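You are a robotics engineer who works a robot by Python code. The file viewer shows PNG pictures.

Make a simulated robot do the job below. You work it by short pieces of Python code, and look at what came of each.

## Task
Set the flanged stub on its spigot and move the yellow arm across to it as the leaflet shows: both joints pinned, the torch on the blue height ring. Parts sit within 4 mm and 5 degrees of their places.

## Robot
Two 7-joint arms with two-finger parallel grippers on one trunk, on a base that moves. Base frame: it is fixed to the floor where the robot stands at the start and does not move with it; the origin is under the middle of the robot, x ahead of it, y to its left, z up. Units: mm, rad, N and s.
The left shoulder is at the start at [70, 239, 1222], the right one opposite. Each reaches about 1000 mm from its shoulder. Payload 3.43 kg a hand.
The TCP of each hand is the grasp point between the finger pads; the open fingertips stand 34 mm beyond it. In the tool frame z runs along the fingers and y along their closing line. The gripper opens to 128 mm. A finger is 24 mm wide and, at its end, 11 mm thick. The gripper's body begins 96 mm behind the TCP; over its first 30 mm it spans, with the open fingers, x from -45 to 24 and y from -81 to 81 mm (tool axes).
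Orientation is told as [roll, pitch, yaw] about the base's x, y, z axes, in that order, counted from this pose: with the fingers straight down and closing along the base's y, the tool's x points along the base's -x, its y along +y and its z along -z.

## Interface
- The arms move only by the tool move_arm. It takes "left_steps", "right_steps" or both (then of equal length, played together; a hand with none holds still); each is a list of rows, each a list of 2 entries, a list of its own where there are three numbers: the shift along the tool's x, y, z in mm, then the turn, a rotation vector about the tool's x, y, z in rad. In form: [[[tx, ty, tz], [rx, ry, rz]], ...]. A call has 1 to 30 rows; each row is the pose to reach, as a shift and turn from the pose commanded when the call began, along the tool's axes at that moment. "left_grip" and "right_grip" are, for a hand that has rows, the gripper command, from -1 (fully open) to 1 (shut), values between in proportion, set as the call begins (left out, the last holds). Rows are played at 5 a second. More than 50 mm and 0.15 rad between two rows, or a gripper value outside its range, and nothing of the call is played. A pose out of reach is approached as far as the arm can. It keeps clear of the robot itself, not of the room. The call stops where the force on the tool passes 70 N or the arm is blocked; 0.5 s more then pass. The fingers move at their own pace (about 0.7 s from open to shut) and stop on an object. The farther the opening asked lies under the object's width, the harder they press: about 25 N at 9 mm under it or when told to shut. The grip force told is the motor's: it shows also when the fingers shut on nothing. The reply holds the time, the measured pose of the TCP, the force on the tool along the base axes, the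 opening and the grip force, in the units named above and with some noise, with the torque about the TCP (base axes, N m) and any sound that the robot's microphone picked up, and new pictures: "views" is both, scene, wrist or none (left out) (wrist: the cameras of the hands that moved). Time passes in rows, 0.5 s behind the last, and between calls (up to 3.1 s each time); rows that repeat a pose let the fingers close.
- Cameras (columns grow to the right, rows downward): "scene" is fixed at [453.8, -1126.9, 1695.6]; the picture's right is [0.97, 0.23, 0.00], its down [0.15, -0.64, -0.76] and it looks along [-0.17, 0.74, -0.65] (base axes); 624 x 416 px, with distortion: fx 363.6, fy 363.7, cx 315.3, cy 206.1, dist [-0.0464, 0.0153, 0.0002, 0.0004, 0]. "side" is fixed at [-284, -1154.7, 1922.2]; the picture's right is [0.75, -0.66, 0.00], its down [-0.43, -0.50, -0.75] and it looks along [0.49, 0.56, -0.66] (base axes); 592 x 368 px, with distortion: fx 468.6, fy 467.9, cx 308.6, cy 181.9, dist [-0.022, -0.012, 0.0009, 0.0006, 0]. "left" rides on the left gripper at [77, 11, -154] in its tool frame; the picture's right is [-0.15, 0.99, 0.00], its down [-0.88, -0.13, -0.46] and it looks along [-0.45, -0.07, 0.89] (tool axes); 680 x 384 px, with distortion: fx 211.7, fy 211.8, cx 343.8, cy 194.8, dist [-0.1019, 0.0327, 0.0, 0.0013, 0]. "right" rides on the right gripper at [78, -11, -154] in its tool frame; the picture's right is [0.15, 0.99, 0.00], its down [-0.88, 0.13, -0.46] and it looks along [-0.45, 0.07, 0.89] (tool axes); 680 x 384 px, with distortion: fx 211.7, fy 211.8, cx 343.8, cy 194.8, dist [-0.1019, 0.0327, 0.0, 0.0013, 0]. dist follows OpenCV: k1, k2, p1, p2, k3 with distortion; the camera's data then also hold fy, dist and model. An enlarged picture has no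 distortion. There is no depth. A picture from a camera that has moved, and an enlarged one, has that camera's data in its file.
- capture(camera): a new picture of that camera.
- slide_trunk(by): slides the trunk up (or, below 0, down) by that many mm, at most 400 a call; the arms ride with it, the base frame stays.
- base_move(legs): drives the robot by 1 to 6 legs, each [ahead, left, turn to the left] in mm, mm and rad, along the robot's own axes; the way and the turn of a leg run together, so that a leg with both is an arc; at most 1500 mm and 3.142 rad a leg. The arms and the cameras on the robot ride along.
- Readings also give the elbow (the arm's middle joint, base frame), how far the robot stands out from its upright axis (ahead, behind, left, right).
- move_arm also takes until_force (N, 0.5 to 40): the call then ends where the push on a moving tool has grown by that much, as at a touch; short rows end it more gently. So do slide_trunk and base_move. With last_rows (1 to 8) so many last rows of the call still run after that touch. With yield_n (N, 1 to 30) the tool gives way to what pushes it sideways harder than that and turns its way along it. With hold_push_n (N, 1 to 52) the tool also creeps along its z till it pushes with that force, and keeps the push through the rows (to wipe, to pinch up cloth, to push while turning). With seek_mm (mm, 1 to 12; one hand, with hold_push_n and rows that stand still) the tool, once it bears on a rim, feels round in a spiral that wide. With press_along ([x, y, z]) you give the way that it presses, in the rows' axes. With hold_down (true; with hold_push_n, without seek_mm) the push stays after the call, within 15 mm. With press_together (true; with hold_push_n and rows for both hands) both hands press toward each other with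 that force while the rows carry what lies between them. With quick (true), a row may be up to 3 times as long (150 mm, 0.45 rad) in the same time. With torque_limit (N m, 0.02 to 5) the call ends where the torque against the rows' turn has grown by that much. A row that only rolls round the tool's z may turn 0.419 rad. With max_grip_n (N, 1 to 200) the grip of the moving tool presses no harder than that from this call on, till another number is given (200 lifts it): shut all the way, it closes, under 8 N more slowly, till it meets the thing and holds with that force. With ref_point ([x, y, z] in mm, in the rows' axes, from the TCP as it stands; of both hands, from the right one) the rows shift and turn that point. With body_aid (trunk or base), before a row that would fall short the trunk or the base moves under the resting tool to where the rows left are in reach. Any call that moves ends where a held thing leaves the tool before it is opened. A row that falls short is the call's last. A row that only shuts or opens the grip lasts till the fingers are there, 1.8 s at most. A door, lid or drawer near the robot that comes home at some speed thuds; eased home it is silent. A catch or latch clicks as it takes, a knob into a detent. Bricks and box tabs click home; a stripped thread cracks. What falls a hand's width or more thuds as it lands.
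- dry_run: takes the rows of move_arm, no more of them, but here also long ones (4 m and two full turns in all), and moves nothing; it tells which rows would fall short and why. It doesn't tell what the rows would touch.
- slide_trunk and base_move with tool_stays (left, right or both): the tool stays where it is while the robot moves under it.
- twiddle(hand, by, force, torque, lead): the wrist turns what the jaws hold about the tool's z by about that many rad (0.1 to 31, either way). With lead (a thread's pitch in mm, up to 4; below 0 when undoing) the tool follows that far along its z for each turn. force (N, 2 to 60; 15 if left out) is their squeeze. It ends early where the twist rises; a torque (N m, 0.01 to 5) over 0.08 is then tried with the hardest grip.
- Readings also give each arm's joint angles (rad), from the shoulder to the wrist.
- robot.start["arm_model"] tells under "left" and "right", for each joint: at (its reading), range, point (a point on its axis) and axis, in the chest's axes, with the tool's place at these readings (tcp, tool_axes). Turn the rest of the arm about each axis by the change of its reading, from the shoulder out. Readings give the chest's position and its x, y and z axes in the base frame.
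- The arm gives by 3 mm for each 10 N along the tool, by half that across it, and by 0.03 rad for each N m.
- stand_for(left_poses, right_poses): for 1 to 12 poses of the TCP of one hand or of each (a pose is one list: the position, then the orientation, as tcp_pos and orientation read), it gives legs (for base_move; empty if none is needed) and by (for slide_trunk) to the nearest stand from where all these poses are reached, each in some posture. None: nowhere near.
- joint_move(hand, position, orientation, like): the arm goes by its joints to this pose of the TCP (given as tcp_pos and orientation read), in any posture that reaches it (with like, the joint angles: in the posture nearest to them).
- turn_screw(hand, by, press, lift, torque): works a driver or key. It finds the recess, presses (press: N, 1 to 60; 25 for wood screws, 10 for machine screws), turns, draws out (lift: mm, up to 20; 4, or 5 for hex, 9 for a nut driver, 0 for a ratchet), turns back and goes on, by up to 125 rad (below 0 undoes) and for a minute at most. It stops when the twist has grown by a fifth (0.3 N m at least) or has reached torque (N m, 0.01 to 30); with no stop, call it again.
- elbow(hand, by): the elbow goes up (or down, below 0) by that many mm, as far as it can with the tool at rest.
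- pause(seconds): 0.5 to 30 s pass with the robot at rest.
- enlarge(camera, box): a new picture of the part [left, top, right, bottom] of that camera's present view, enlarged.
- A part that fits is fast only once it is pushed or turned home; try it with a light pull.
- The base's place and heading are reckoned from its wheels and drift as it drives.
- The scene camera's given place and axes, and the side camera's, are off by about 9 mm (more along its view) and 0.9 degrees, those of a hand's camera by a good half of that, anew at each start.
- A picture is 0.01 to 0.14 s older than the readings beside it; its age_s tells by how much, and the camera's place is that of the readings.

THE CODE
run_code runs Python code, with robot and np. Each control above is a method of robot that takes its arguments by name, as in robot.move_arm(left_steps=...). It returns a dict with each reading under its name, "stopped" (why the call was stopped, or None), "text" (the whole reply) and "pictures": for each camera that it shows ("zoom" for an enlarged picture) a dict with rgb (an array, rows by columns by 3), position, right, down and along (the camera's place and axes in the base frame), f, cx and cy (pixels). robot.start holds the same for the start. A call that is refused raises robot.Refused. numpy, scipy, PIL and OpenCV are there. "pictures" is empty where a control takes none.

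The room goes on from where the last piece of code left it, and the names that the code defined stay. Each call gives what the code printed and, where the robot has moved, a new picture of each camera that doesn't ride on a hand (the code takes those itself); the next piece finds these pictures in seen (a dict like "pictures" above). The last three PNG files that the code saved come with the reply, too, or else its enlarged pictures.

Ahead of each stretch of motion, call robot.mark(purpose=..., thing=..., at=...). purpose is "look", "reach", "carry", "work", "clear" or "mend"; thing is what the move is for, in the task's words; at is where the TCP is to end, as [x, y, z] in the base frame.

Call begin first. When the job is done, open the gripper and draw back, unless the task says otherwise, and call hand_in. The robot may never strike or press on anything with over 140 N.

Request:
begin()

```text
The code runs in /workdir/runs/start0.
time_s: 0.0
left_tcp_pos: [521.4, -34.1, 1310.0]
left_orientation: [0.001, 0.001, 0.003]
left_contact_force: [-0.3, -0.3, 0.0]
left_torque: [-0.02, -0.01, 0.01]
left_opening: 128.3
left_grasp_force: 0.0
left_joint angles: [2.021, 0.15, -1.295, 1.463, -1.138, 1.93, -1.686]
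left_elbow: [451.0, 274.3, 1418.6]
right_tcp_pos: [78.7, -571.8, 1291.1]
right_orientation: [0.003, 0.002, 0.0]
right_contact_force: [-0.4, 0.8, -0.1]
right_torque: [-0.03, 0.0, 0.01]
right_opening: 128.1
right_grasp_force: 0.1
right_joint angles: [2.309, 0.283, 0.853, 2.079, 0.75, 1.559, 0.52]
right_elbow: [357.0, -382.1, 1510.6]
trunk travel left (down, up): [-702.0, 238.0]
robot x, y, heading: [-0.2, -1.0, 0.001]
stands out: [568.0, 299.0, 346.0, 652.0]
chest position: [4.0, -1.9, 1221.8]
chest axes: [[1.0, 0.0, -0.0033], [0.0, 1.0, 0.0014], [0.0033, -0.0014, 1.0]]
at 0 s; pictures: scene, side
```

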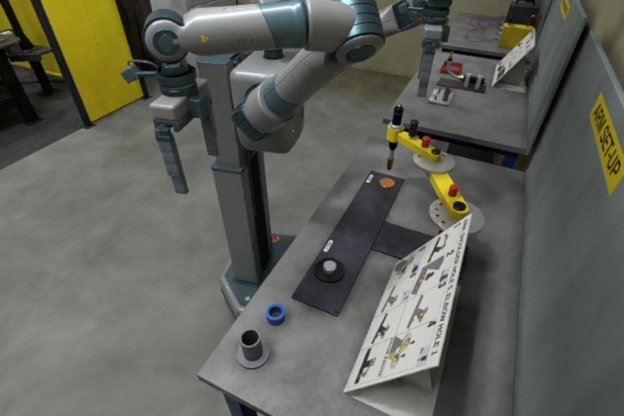

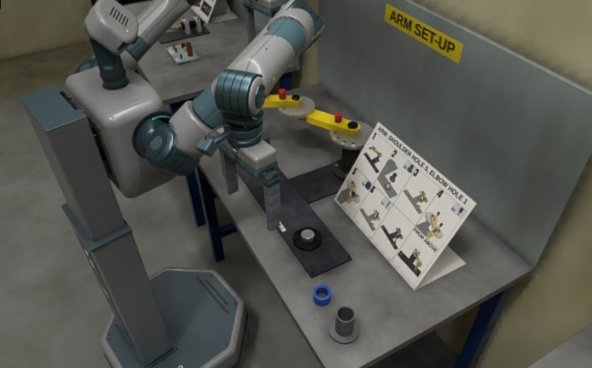

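```python
from PIL import Image
import cv2
def save(p,name,scale=1):
    im=Image.fromarray(np.asarray(p['rgb']).astype('uint8'))
    if scale!=1: im=im.resize((int(im.width*scale),int(im.height*scale)),Image.LANCZOS)
    im.save(name)
r=robot.enlarge(camera='side',box=[330,115,485,295]); p=r['pictures']['zoom']; print(p['rgb'].shape,{k:v for k,v in p.items() if k!='rgb'}); save(p,'a.png')
r=robot.enlarge(camera='scene',box=[335,205,485,405]); p=r['pictures']['zoom'];print(p['rgb'].shape); save(p,'b.png')
r=robot.enlarge(camera='scene',box=[355,90,495,240]); p=r['pictures']['zoom'];print(p['rgb'].shape); save(p,'c.png')
print(robot.start.keys()); print(robot.start['arm_model'])
```

```text
(373, 592, 3) {'position': array([ -284. , -1154.7,  1922.2]), 'right': array([ 0.7548, -0.6559,  0.    ]), 'down': array([-0.435 , -0.5007, -0.7484]), 'along': array([ 0.4909,  0.5649, -0.6633]), 'f': 966.6, 'cx': 91.2, 'cy': 138.7, 'age_s': 0.075}
(414, 624, 3)
(414, 624, 3)
dict_keys(['stopped', 'text', 'time_s', 'left_tcp_pos', 'left_orientation', 'left_contact_force', 'left_torque', 'left_opening', 'left_grasp_force', 'left_joint angles', 'left_elbow', 'right_tcp_pos', 'right_orientation', 'right_contact_force', 'right_torque', 'right_opening', 'right_grasp_force', 'right_joint angles', 'right_elbow', 'trunk travel left (down, up)', 'robot x, y, heading', 'stands out', 'chest position', 'chest axes', 'pictures', 'arm_model'])
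{'left': {'at': [2.02127, 0.1508, -1.29469, 1.46259, -1.1383, 1.93051, -1.68564], 'range': [[-1.15192, 2.96706], [-0.40143, 2.56563], [-2.56563, 2.56563], [0.03491, 2.51327], [-2.86234, 2.86234], [-2.00713, 2.00713], [-3.00197, 3.00197]], 'point': [[65.9, 165.0, 0.3], [65.9, 241.2, 0.2], [180.1, 260.6, 55.9], [447.0, 274.8, 195.9], [487.2, 183.0, 247.1], [511.6, -29.6, 328.3], [511.9, -29.7, 273.3]], 'axis': [[0.0, -1.0, 0.0014], [-0.4384, 0.0013, 0.8988], [-0.8886, -0.1509, -0.4332], [0.4586, -0.2707, -0.8464], [-0.1064, 0.9289, -0.3548], [0.9932, 0.1161, 0.0059], [-0.0062, 0.0022, 1.0]], 'slides': [False, False, False, False, False, False, False], 'tcp': [513.0, -30.1, 92.3], 'tool_axes': [[-1.0, -0.0014, -0.0062], [-0.0014, 1.0, -0.0022], [0.0062, -0.0022, -1.0]]}, 'right': {'at': [2.30994, 0.28239, 0.85416, 2.07799, 0.75014, 1.55875, 0.52098], 'range': [[-1.15192, 2.96706], [-0.40143, 2.56563], [-2.56563, 2.56563], [0.03491, 2.51327], [-2.86234, 2.86234], [-2.00713, 2.00713], [-3.00197, 3.00197]], 'point': [[65.9, -161.6, 0.8], [65.9, -237.7, 0.9], [156.9, -273.4, 84.4], [349.6, -380.3, 290.4], [266.8, -453.3, 312.7], [68.4, -567.2, 309.1], [68.7, -567.3, 254.1]], 'axis': [[0.0, -1.0, 0.0014], [0.6761, -0.001, -0.7369], [0.7077, -0.2777, 0.6497], [0.3749, -0.6317, -0.6785], [-0.8672, -0.4977, -0.0158], [0.4977, -0.8673, 0.0044], [0.0054, -0.002, -1.0]], 'slides': [False, False, False, False, False, False, False], 'tcp': [69.6, -567.7, 73.1], 'tool_axes': [[-1.0, 0.0, -0.0054], [0.0, 1.0, -0.002], [0.0054, -0.002, -1.0]]}}
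at 0 s; pictures: a.png, b.png, c.png
```

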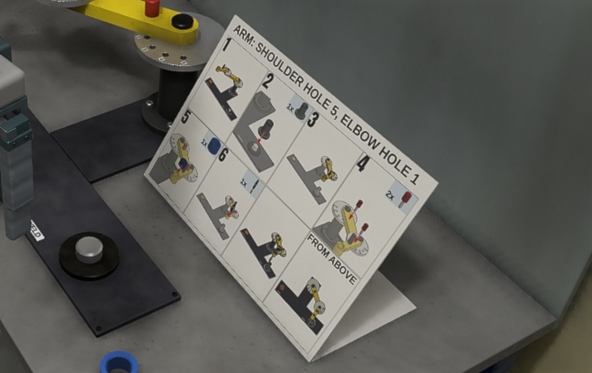

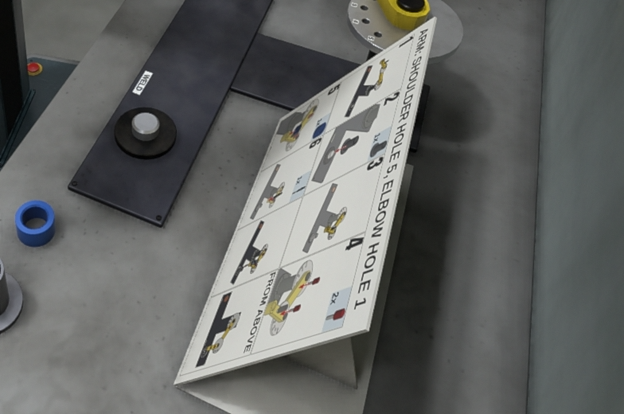

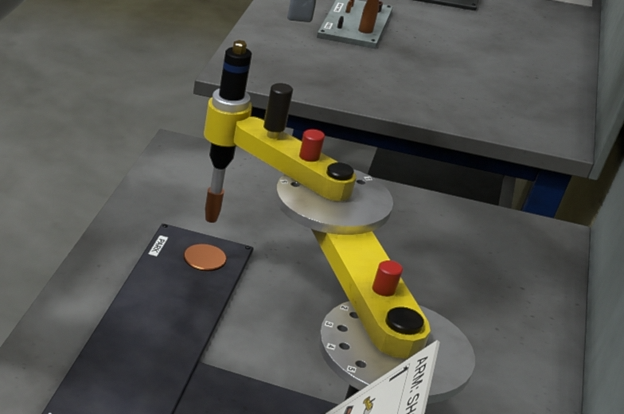

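```python
def zoom(cam,box,name=None,scale=1):
    r=robot.enlarge(camera=cam,box=box); p=r['pictures']['zoom']
    if name: save(p,name,scale)
    return p
p=zoom('side',[345,130,425,180],'a.png',2)
p=zoom('side',[390,170,470,250],'b.png',2)
p=zoom('side',[330,160,410,235],'c.png',2)
```

```text
at 0 s; pictures: a.png, b.png, c.png
```

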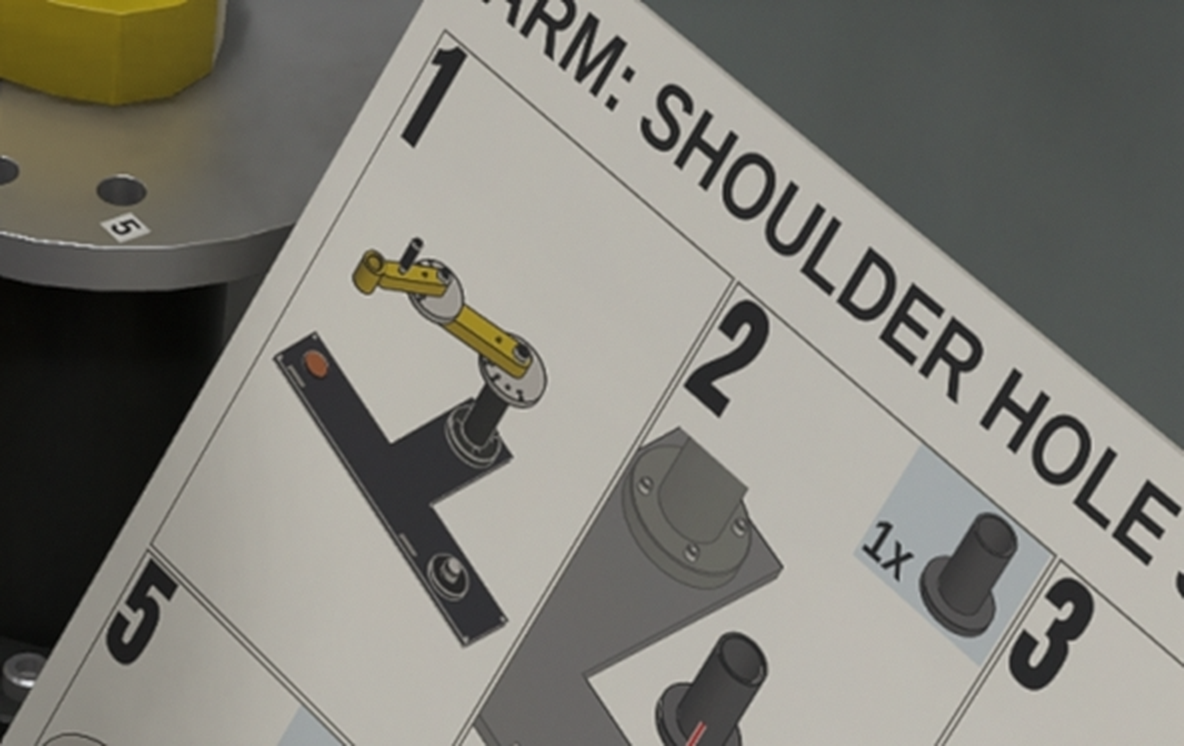

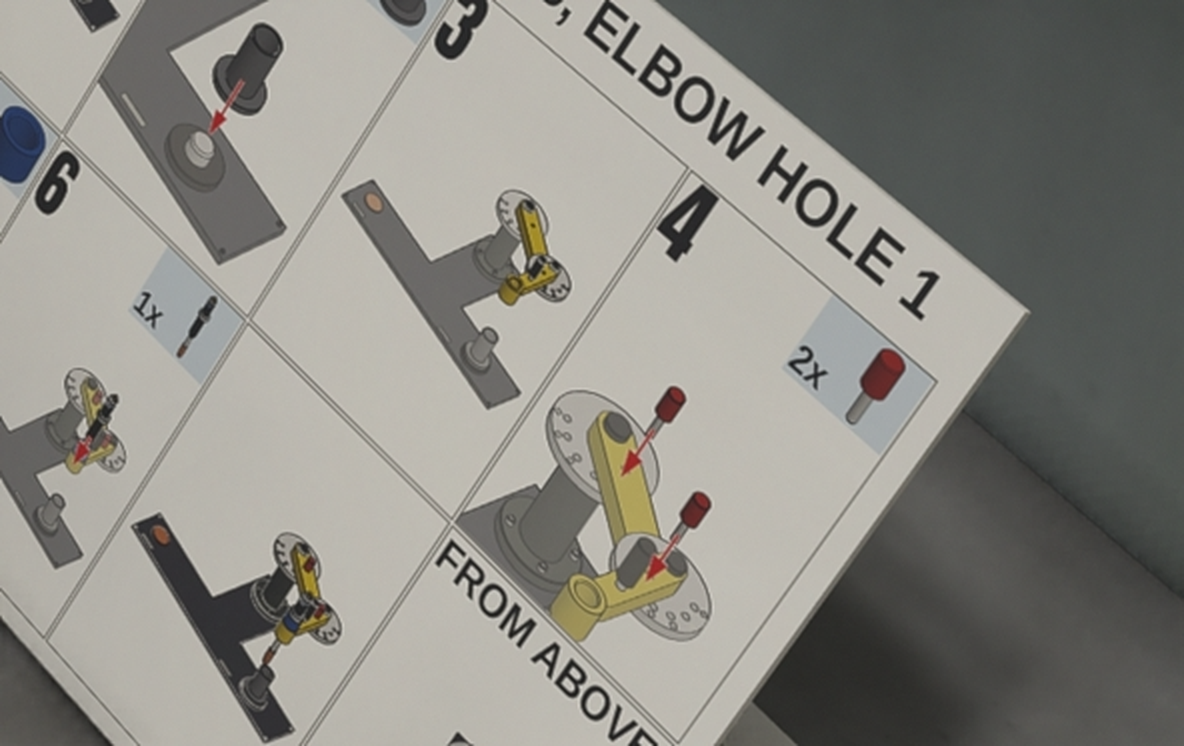

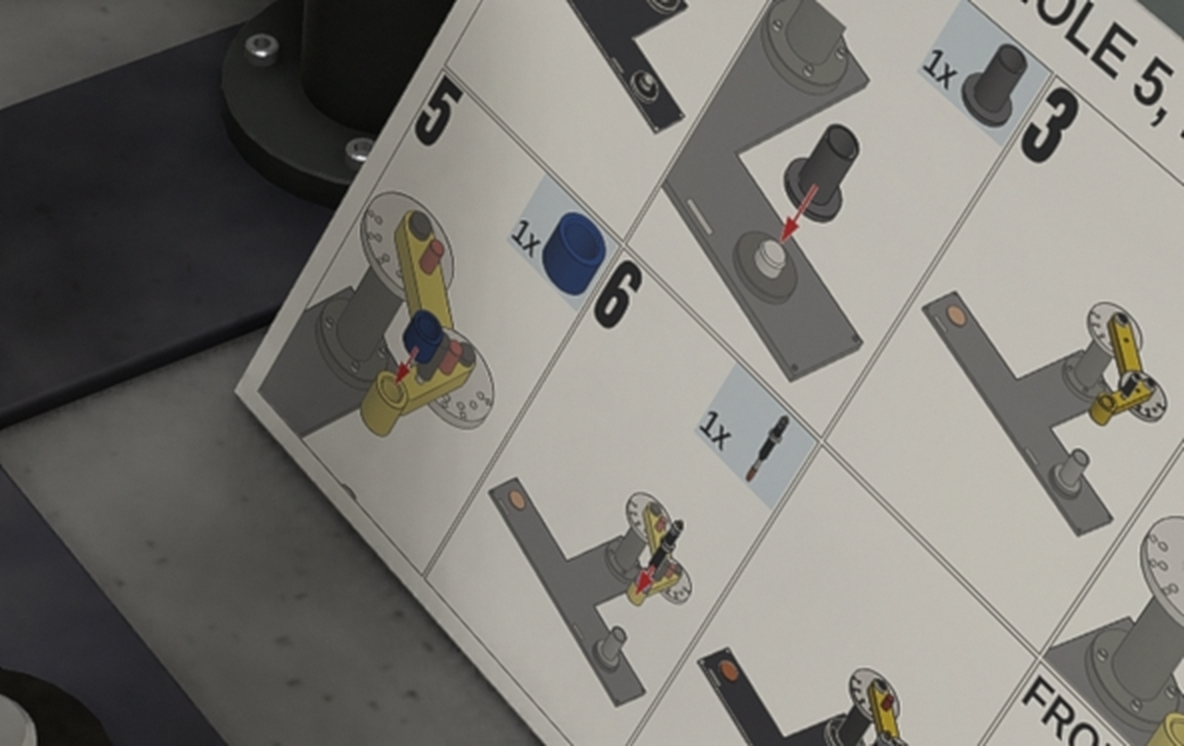

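```python
L0=robot.capture(camera='left')['pictures']['left']; save(L0,'a.png',2)
R0=robot.capture(camera='right')['pictures']['right']; save(R0,'b.png',2)
print({k:v for k,v in L0.items() if k!='rgb'})
print({k:v for k,v in robot.start['pictures']['scene'].items() if k!='rgb'})
```

```text
{'position': array([ 444.2,  -21.7, 1463.7]), 'right': array([1.454e-01, 9.893e-01, 5.000e-04]), 'down': array([ 0.8799, -0.1296,  0.4572]), 'along': array([ 0.4524, -0.0661, -0.8894]), 'f': 211.7, 'cx': 343.8, 'cy': 194.8, 'fy': 211.8, 'dist': array([-0.1019,  0.0327,  0.    ,  0.0013,  0.    ]), 'model': 'radial', 'age_s': 0.076}
{'position': array([  453.8, -1126.9,  1695.6]), 'right': array([0.9735, 0.2288, 0.    ]), 'down': array([ 0.1495, -0.6359, -0.7571]), 'along': array([-0.1732,  0.737 , -0.6533]), 'f': 363.6, 'cx': 315.3, 'cy': 206.1, 'fy': 363.7, 'dist': array([-0.0464,  0.0153,  0.0002,  0.0004,  0.    ]), 'model': 'radial', 'age_s': 0.097}
at 0 s; pictures: a.png, b.png
```

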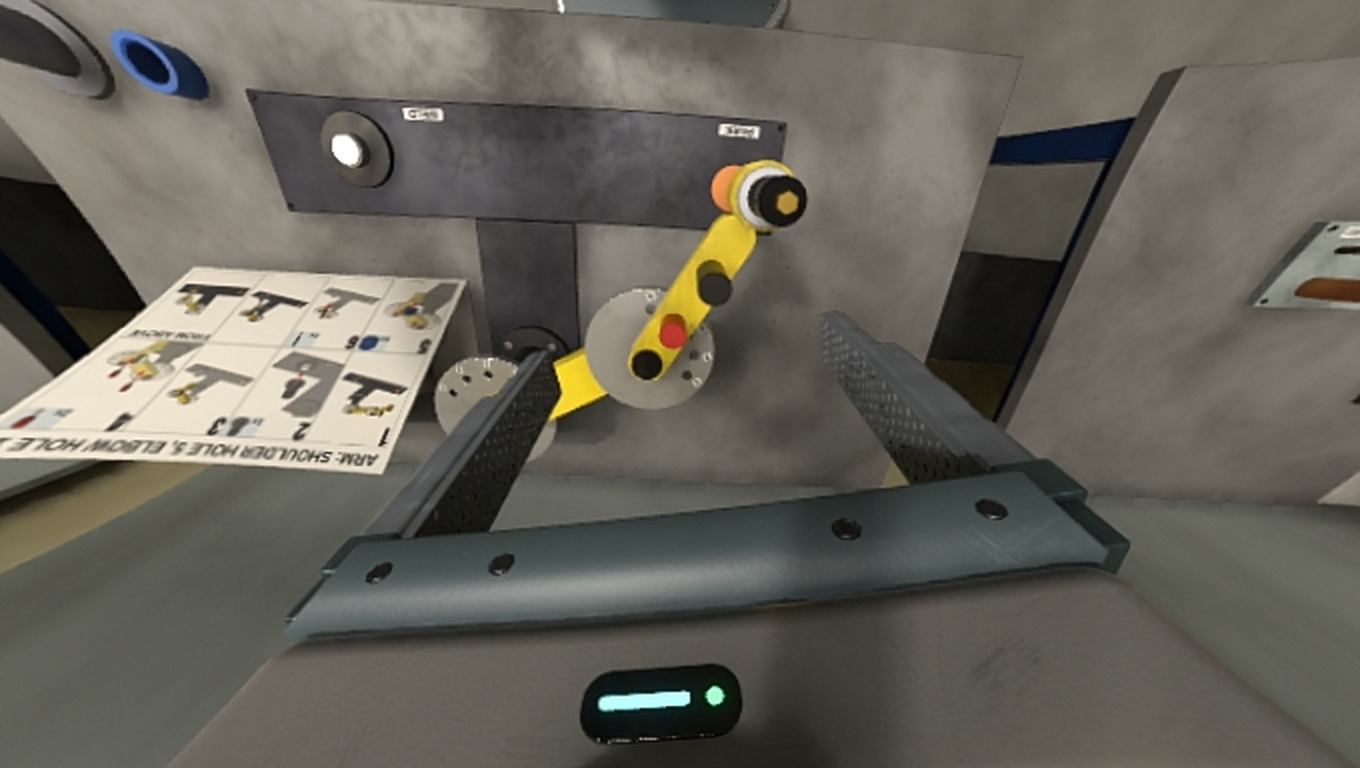

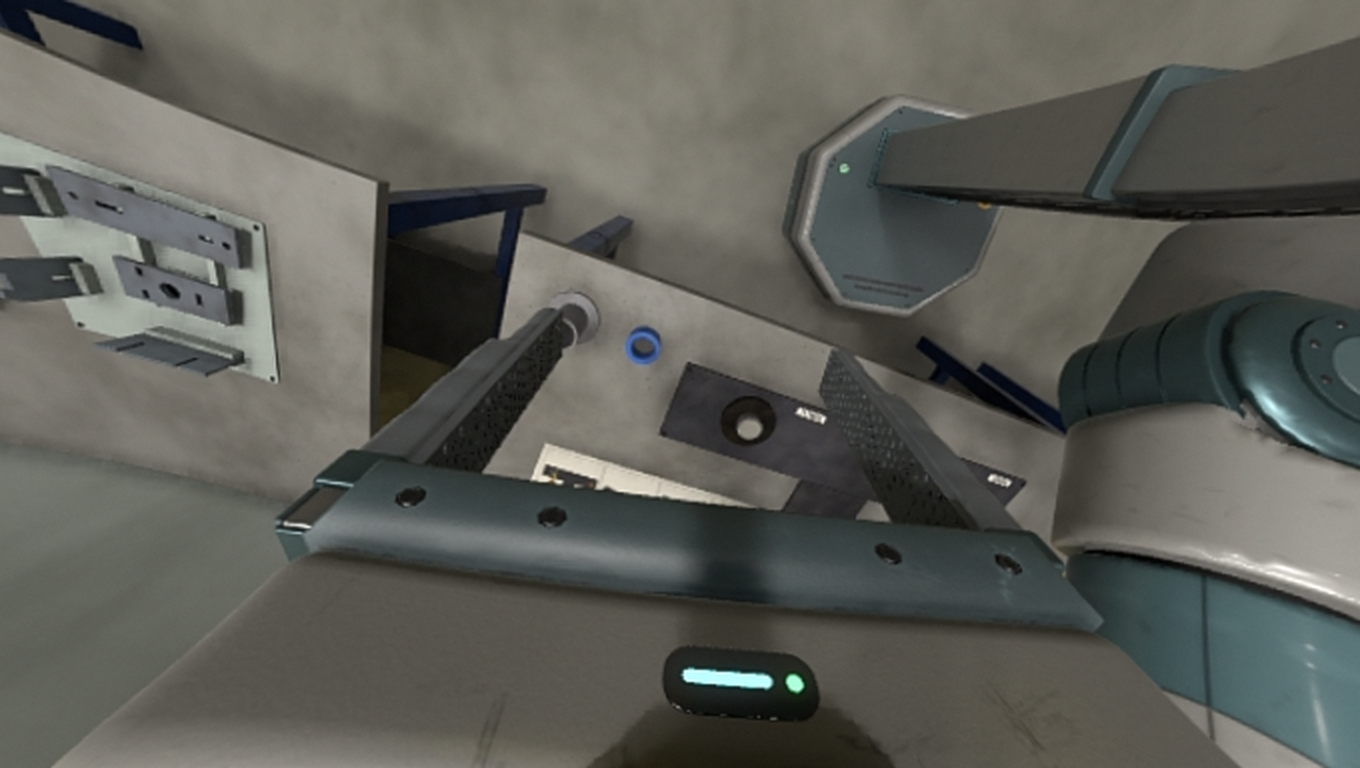

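```python
ZL1=zoom('left',[280,70,420,215],'a.png',2)
ZL2=zoom('left',[205,150,365,240],'b.png',2)
p=zoom('left',[10,120,240,245]); Image.fromarray(p['rgb']).rotate(180).resize((1360,768),Image.LANCZOS).save('c.png')
print({k:v for k,v in ZL1.items() if k!='rgb'})
```

```text
{'position': array([ 444.2,  -21.7, 1463.7]), 'right': array([1.454e-01, 9.893e-01, 5.000e-04]), 'down': array([ 0.8799, -0.1296,  0.4572]), 'along': array([ 0.4524, -0.0661, -0.8894]), 'f': 540.5, 'cx': 323.6, 'cy': 332.6, 'age_s': 0.076}
at 0 s; pictures: a.png, b.png, c.png
```

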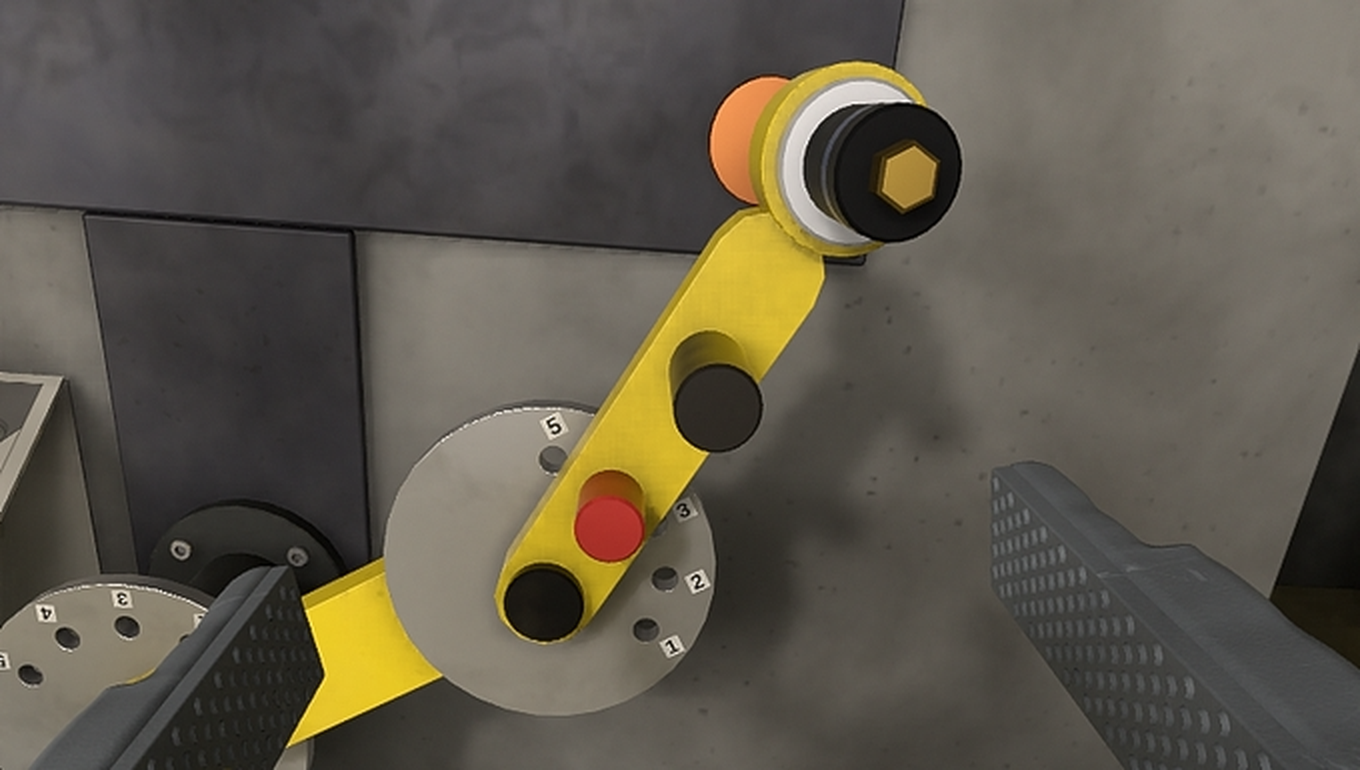

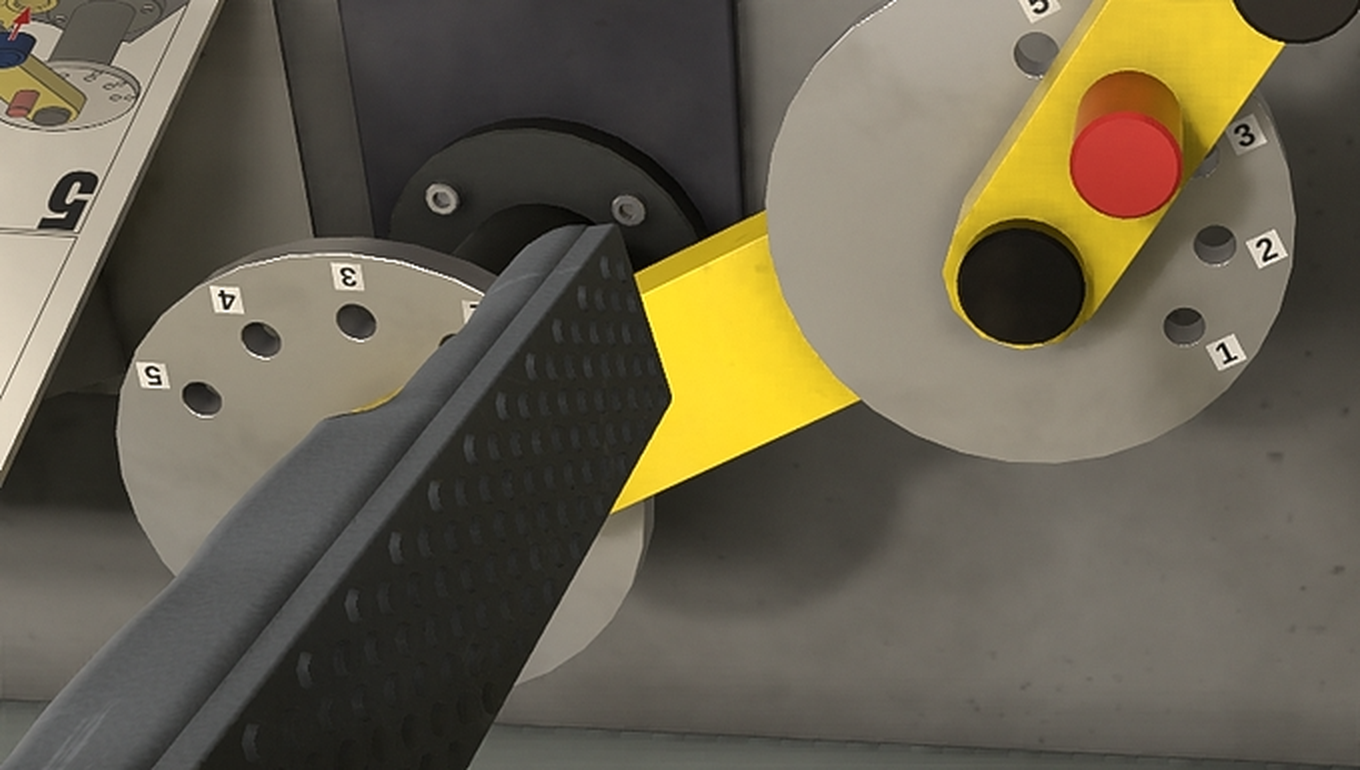

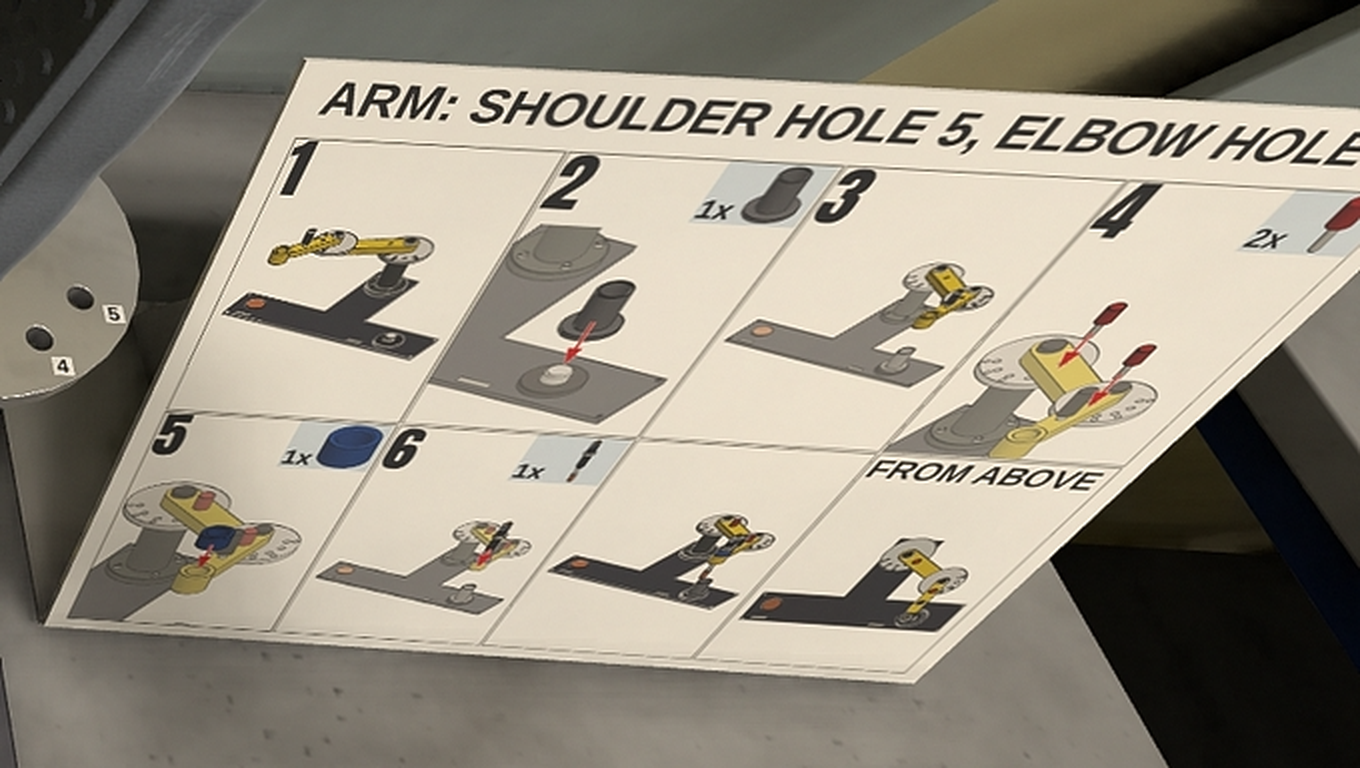

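```python
p=zoom('side',[378,218,428,282],'a.png',2)
p=zoom('scene',[375,98,435,175],'b.png',2)
p=zoom('side',[352,190,398,232],'c.png',2)
```

```text
at 0 s; pictures: a.png, b.png, c.png
```

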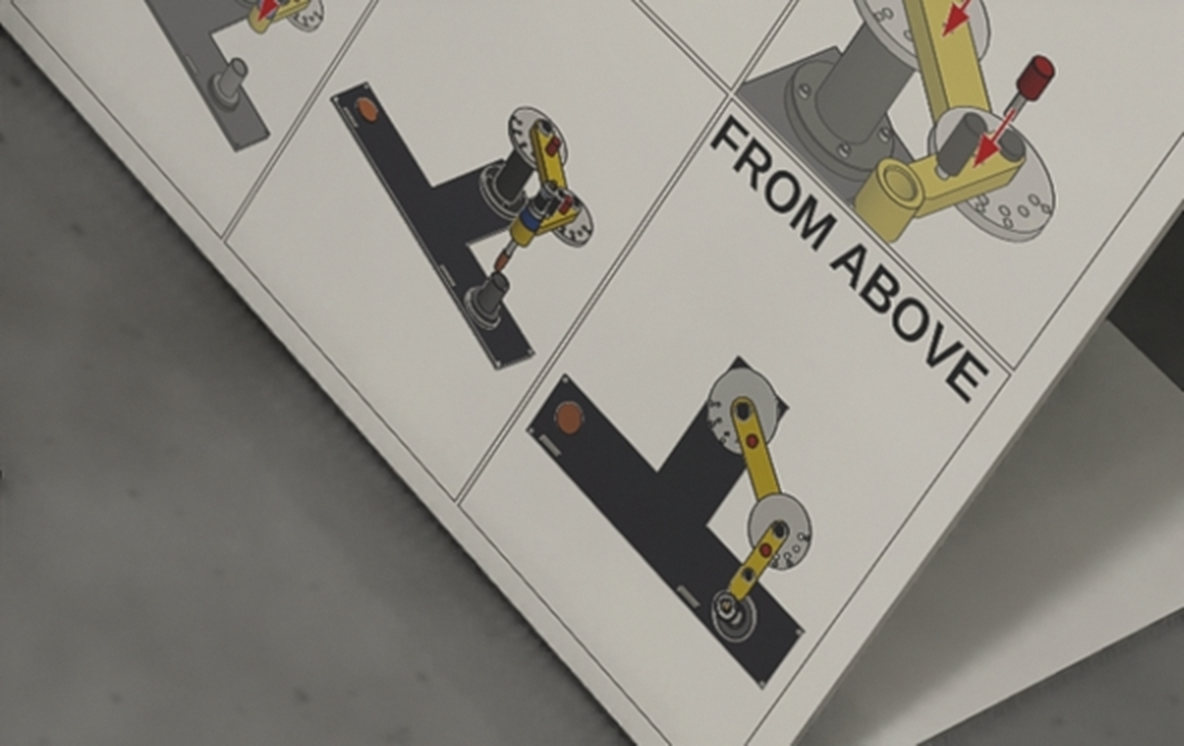

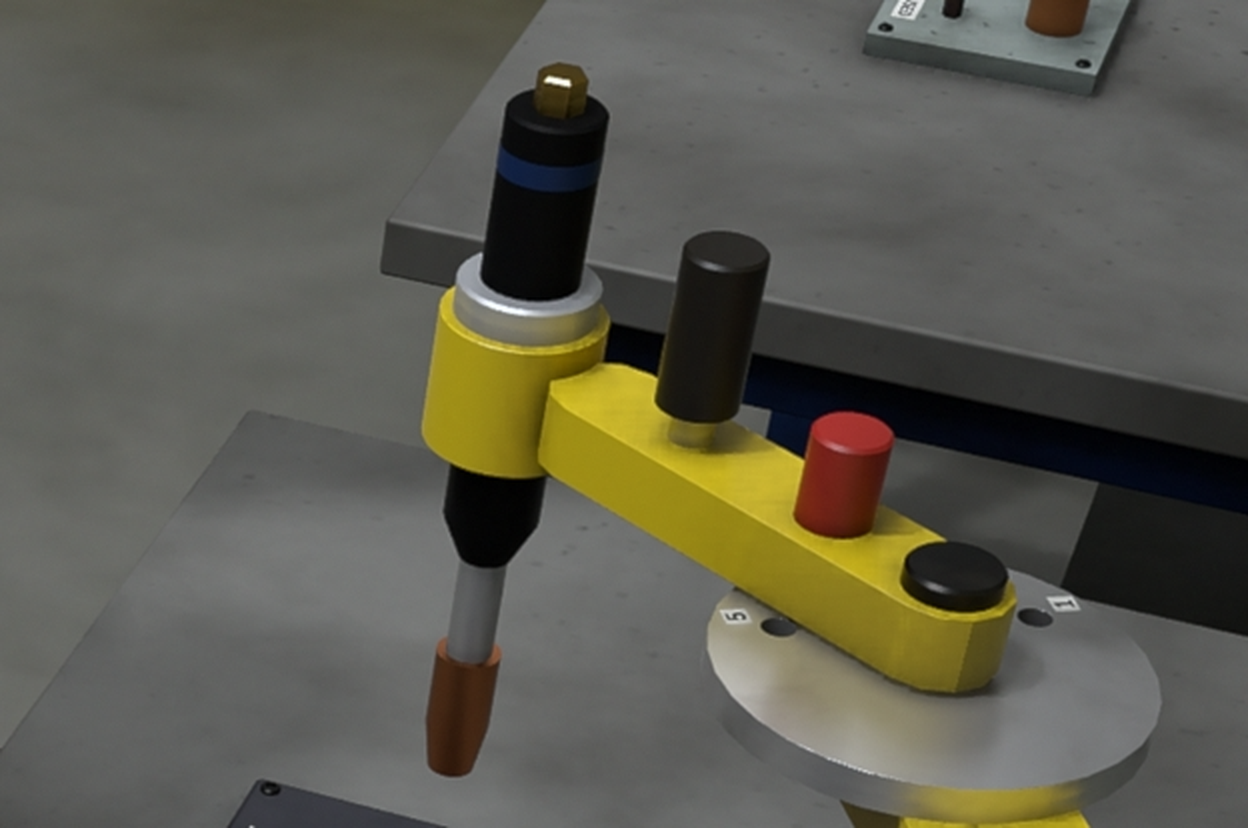

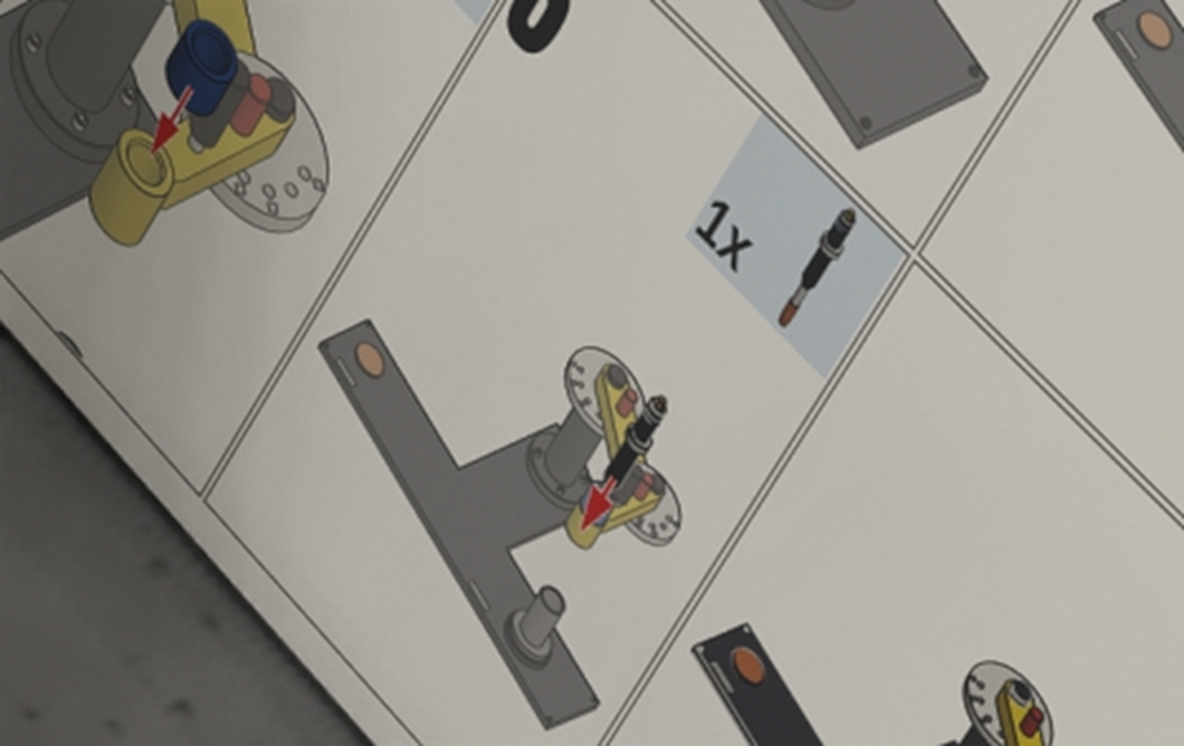

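```python
Z={}
def zz(key,cam,box,name=None,scale=2):
    p=zoom(cam,box,name,scale); p['cam']=cam; Z[key]=p; print(key,p['rgb'].shape,p['f'],p['cx'],p['cy']); return p
zz('sc_parts','scene',[225,290,315,375],'a.png')
zz('sd_parts','side',[295,280,385,350],'b.png')
zz('r_parts','right',[255,135,400,225],'c.png');
```

```text
sc_parts (414, 624, 3) 1732.1 530.4 -400.4
sd_parts (373, 592, 3) 2479.2 129.4 -519.9
r_parts (385, 680, 3) 884.1 411.4 256.2
at 0 s; pictures: a.png, b.png, c.png
```

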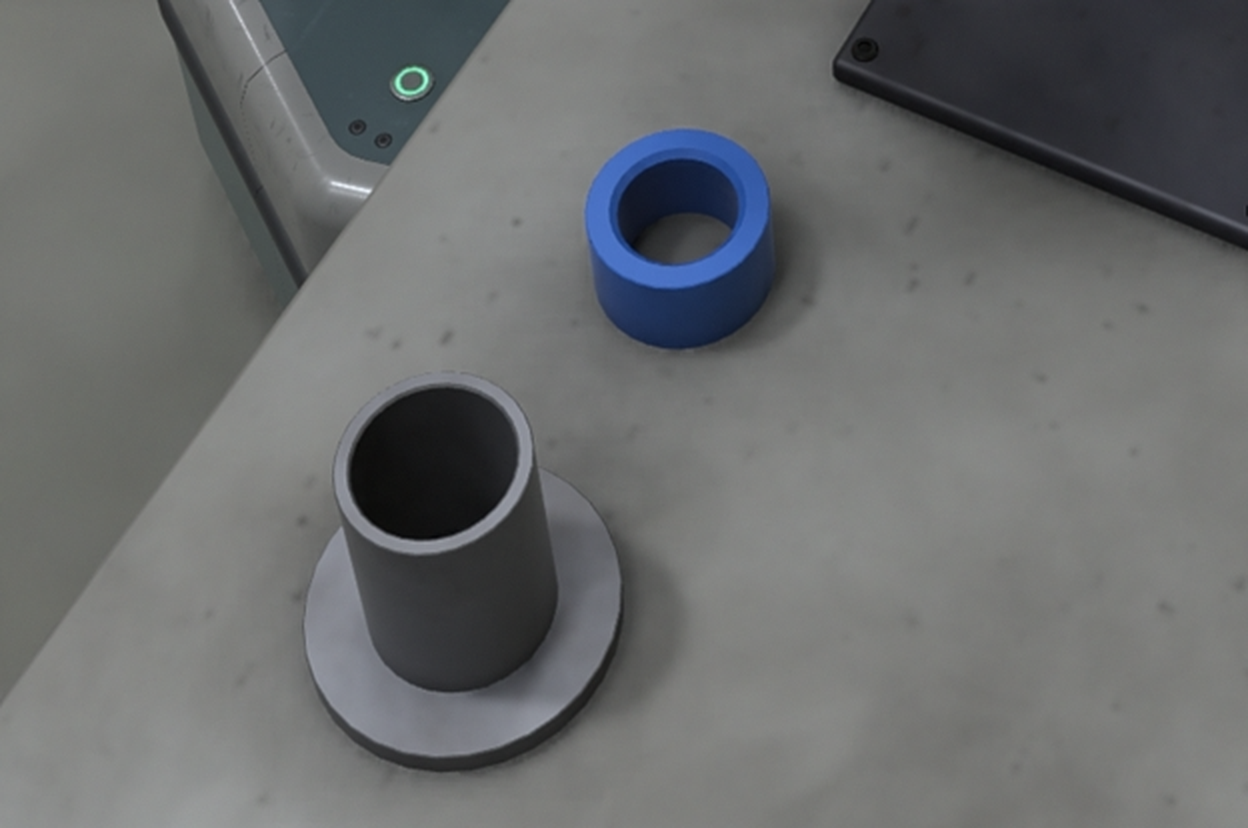

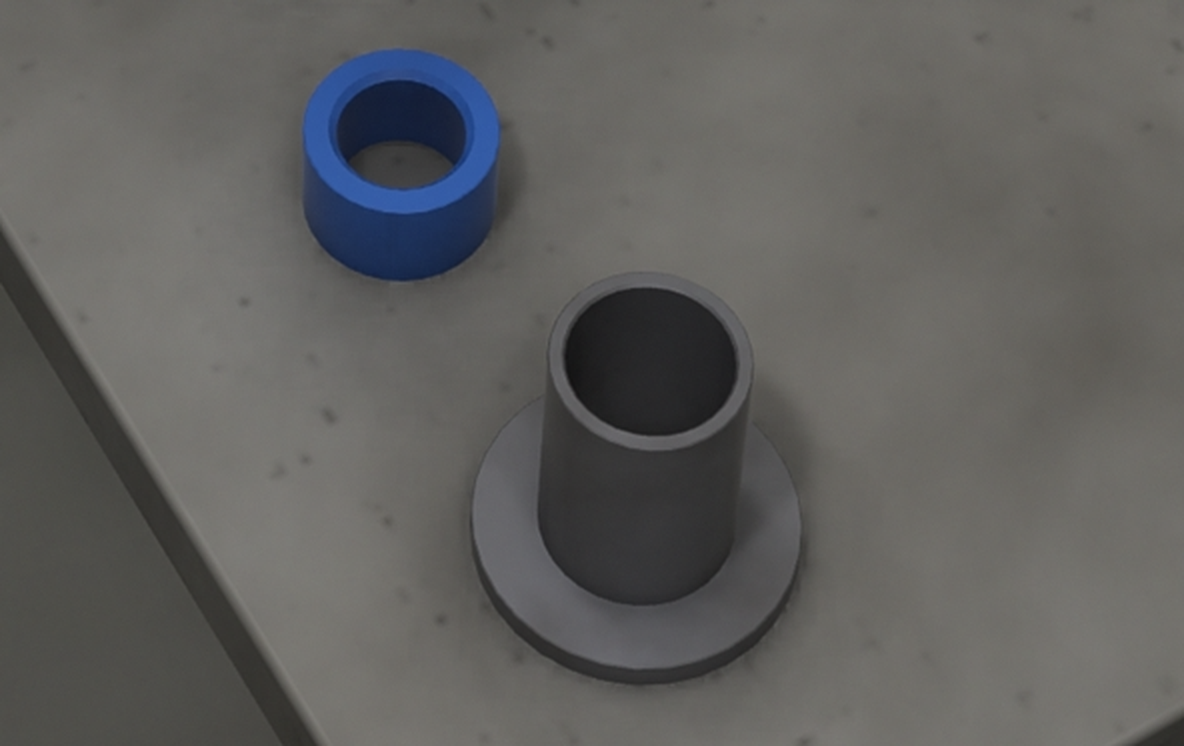

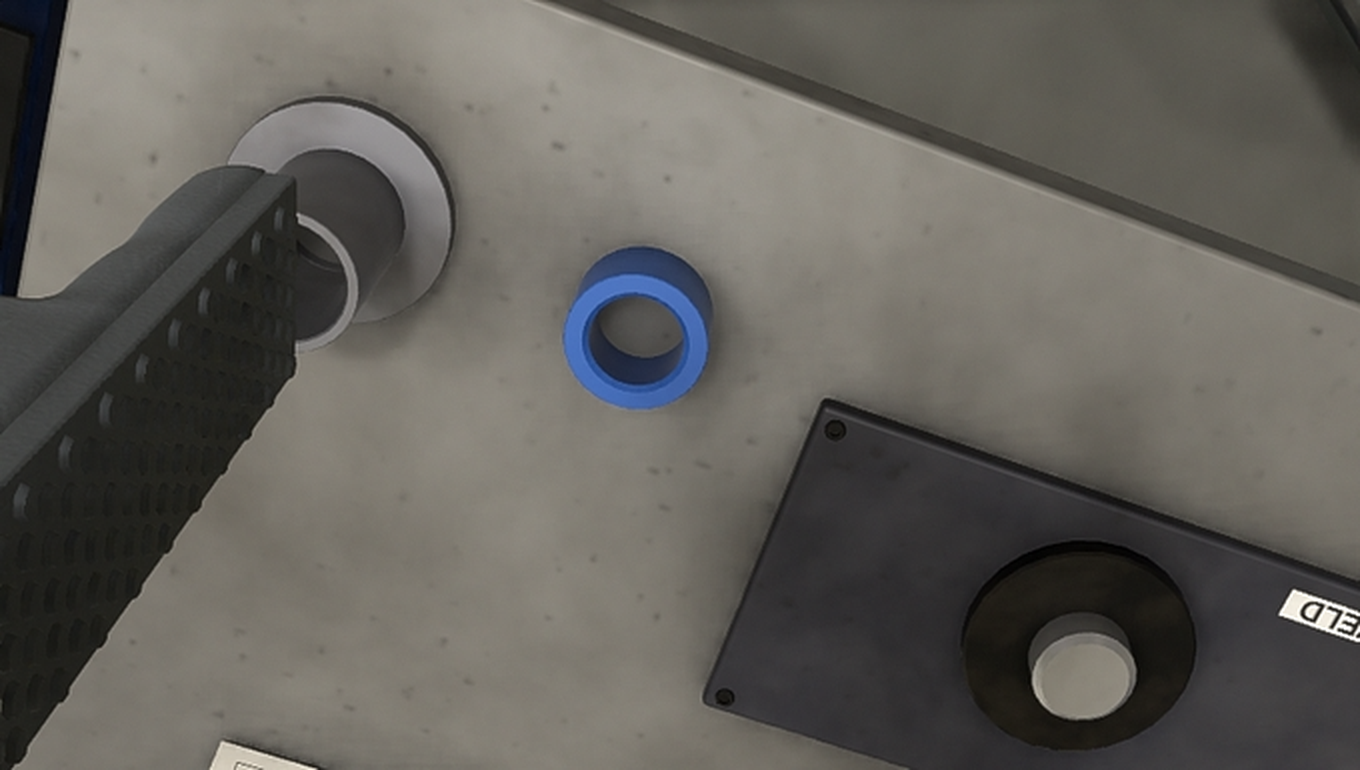

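```python
zz('sc_spig','scene',[280,245,380,320],'a.png')
zz('sd_spig','side',[270,215,370,282],'b.png')
zz('l_spig','left',[110,35,230,115],'c.png');
```

```text
sc_spig (414, 624, 3) 1989.2 231.2 -212.8
sd_spig (373, 592, 3) 2605.6 232.7 -184.5
l_spig (385, 680, 3) 899.8 1135.1 738.9
at 0 s; pictures: a.png, b.png, c.png
```

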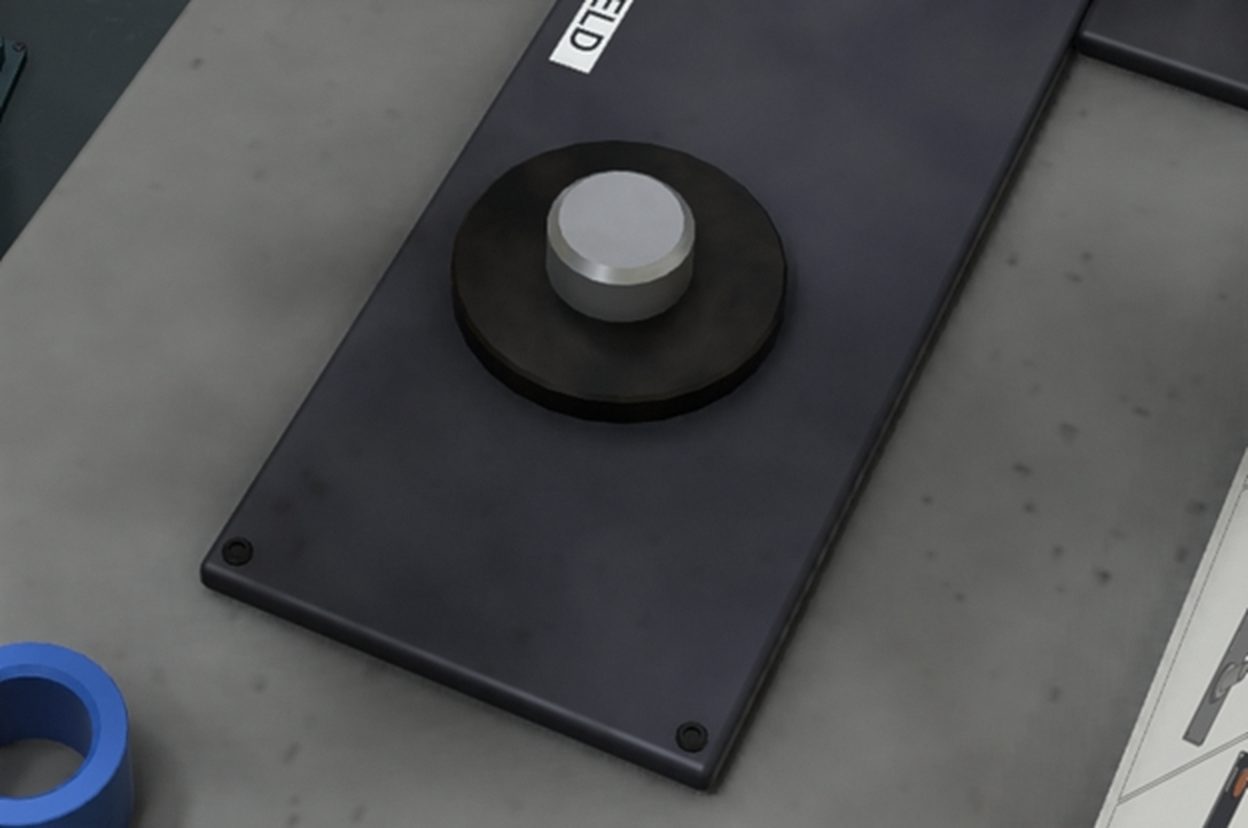

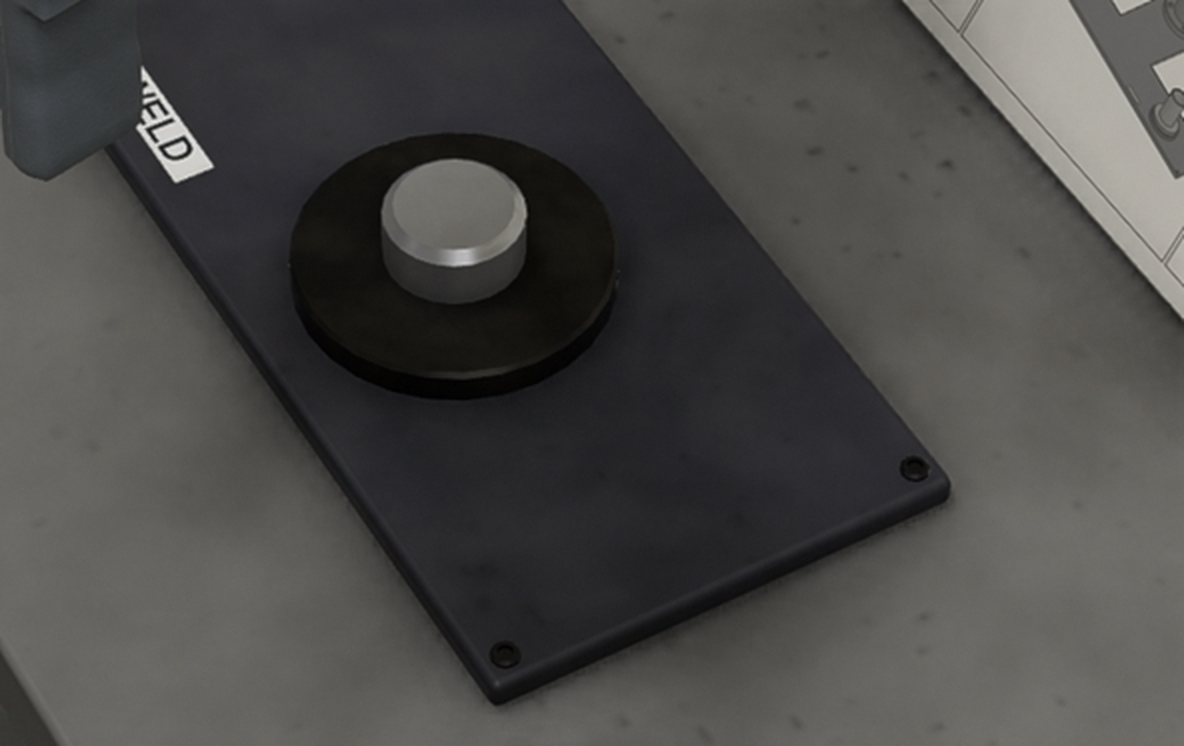

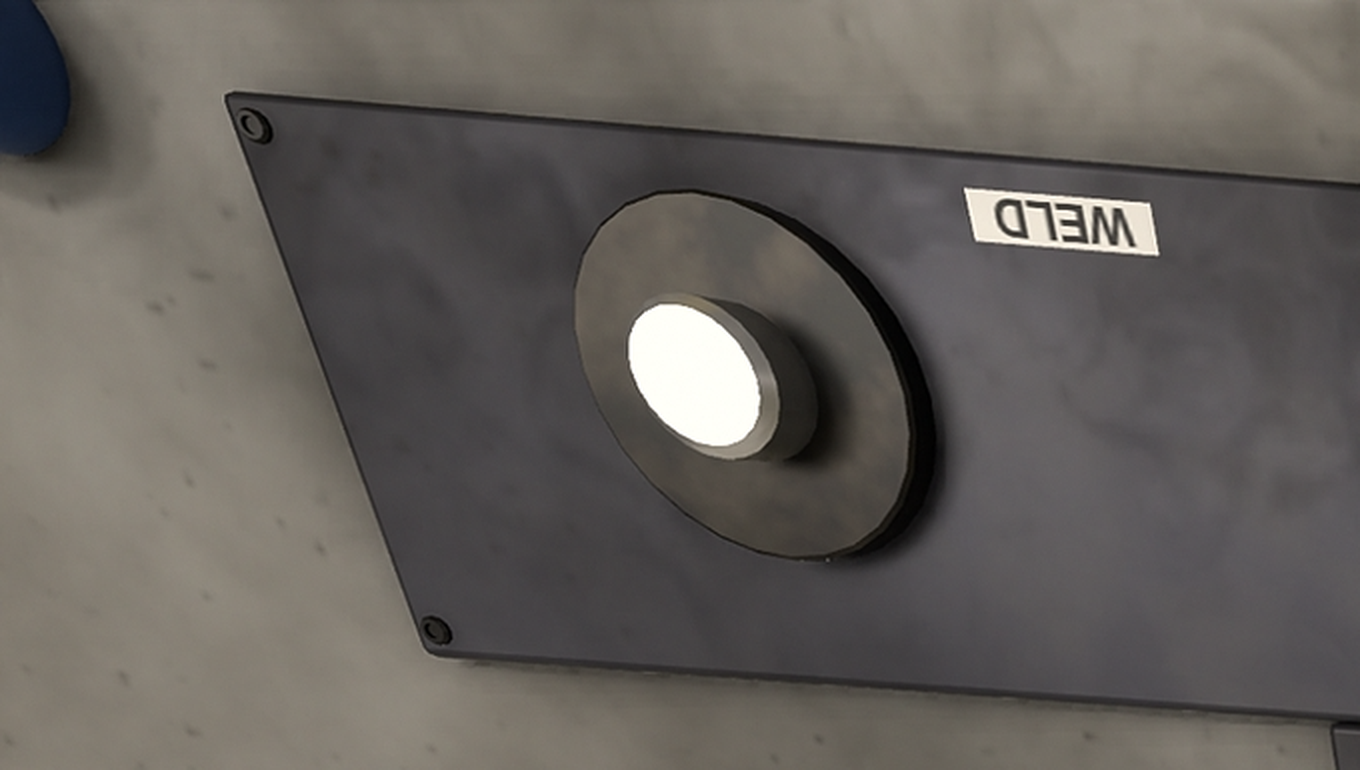

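```python
zz('sc_sh','scene',[405,170,509,239],'a.png')
zz('sd_arm','side',[262,82,372,152],'b.png')
zz('sc_el','scene',[365,100,475,195],'c.png');
ZL1['cam']='left';ZL2['cam']='left';Z['l_el']=ZL1;Z['l_sh']=ZL2
```

```text
sc_sh (414, 624, 3) 2137.4 -528.6 216.5
sd_arm (373, 592, 3) 2488.2 251.4 532.1
sc_el (414, 624, 3) 1564.6 -142.7 461.7
at 0 s; pictures: a.png, b.png, c.png
```

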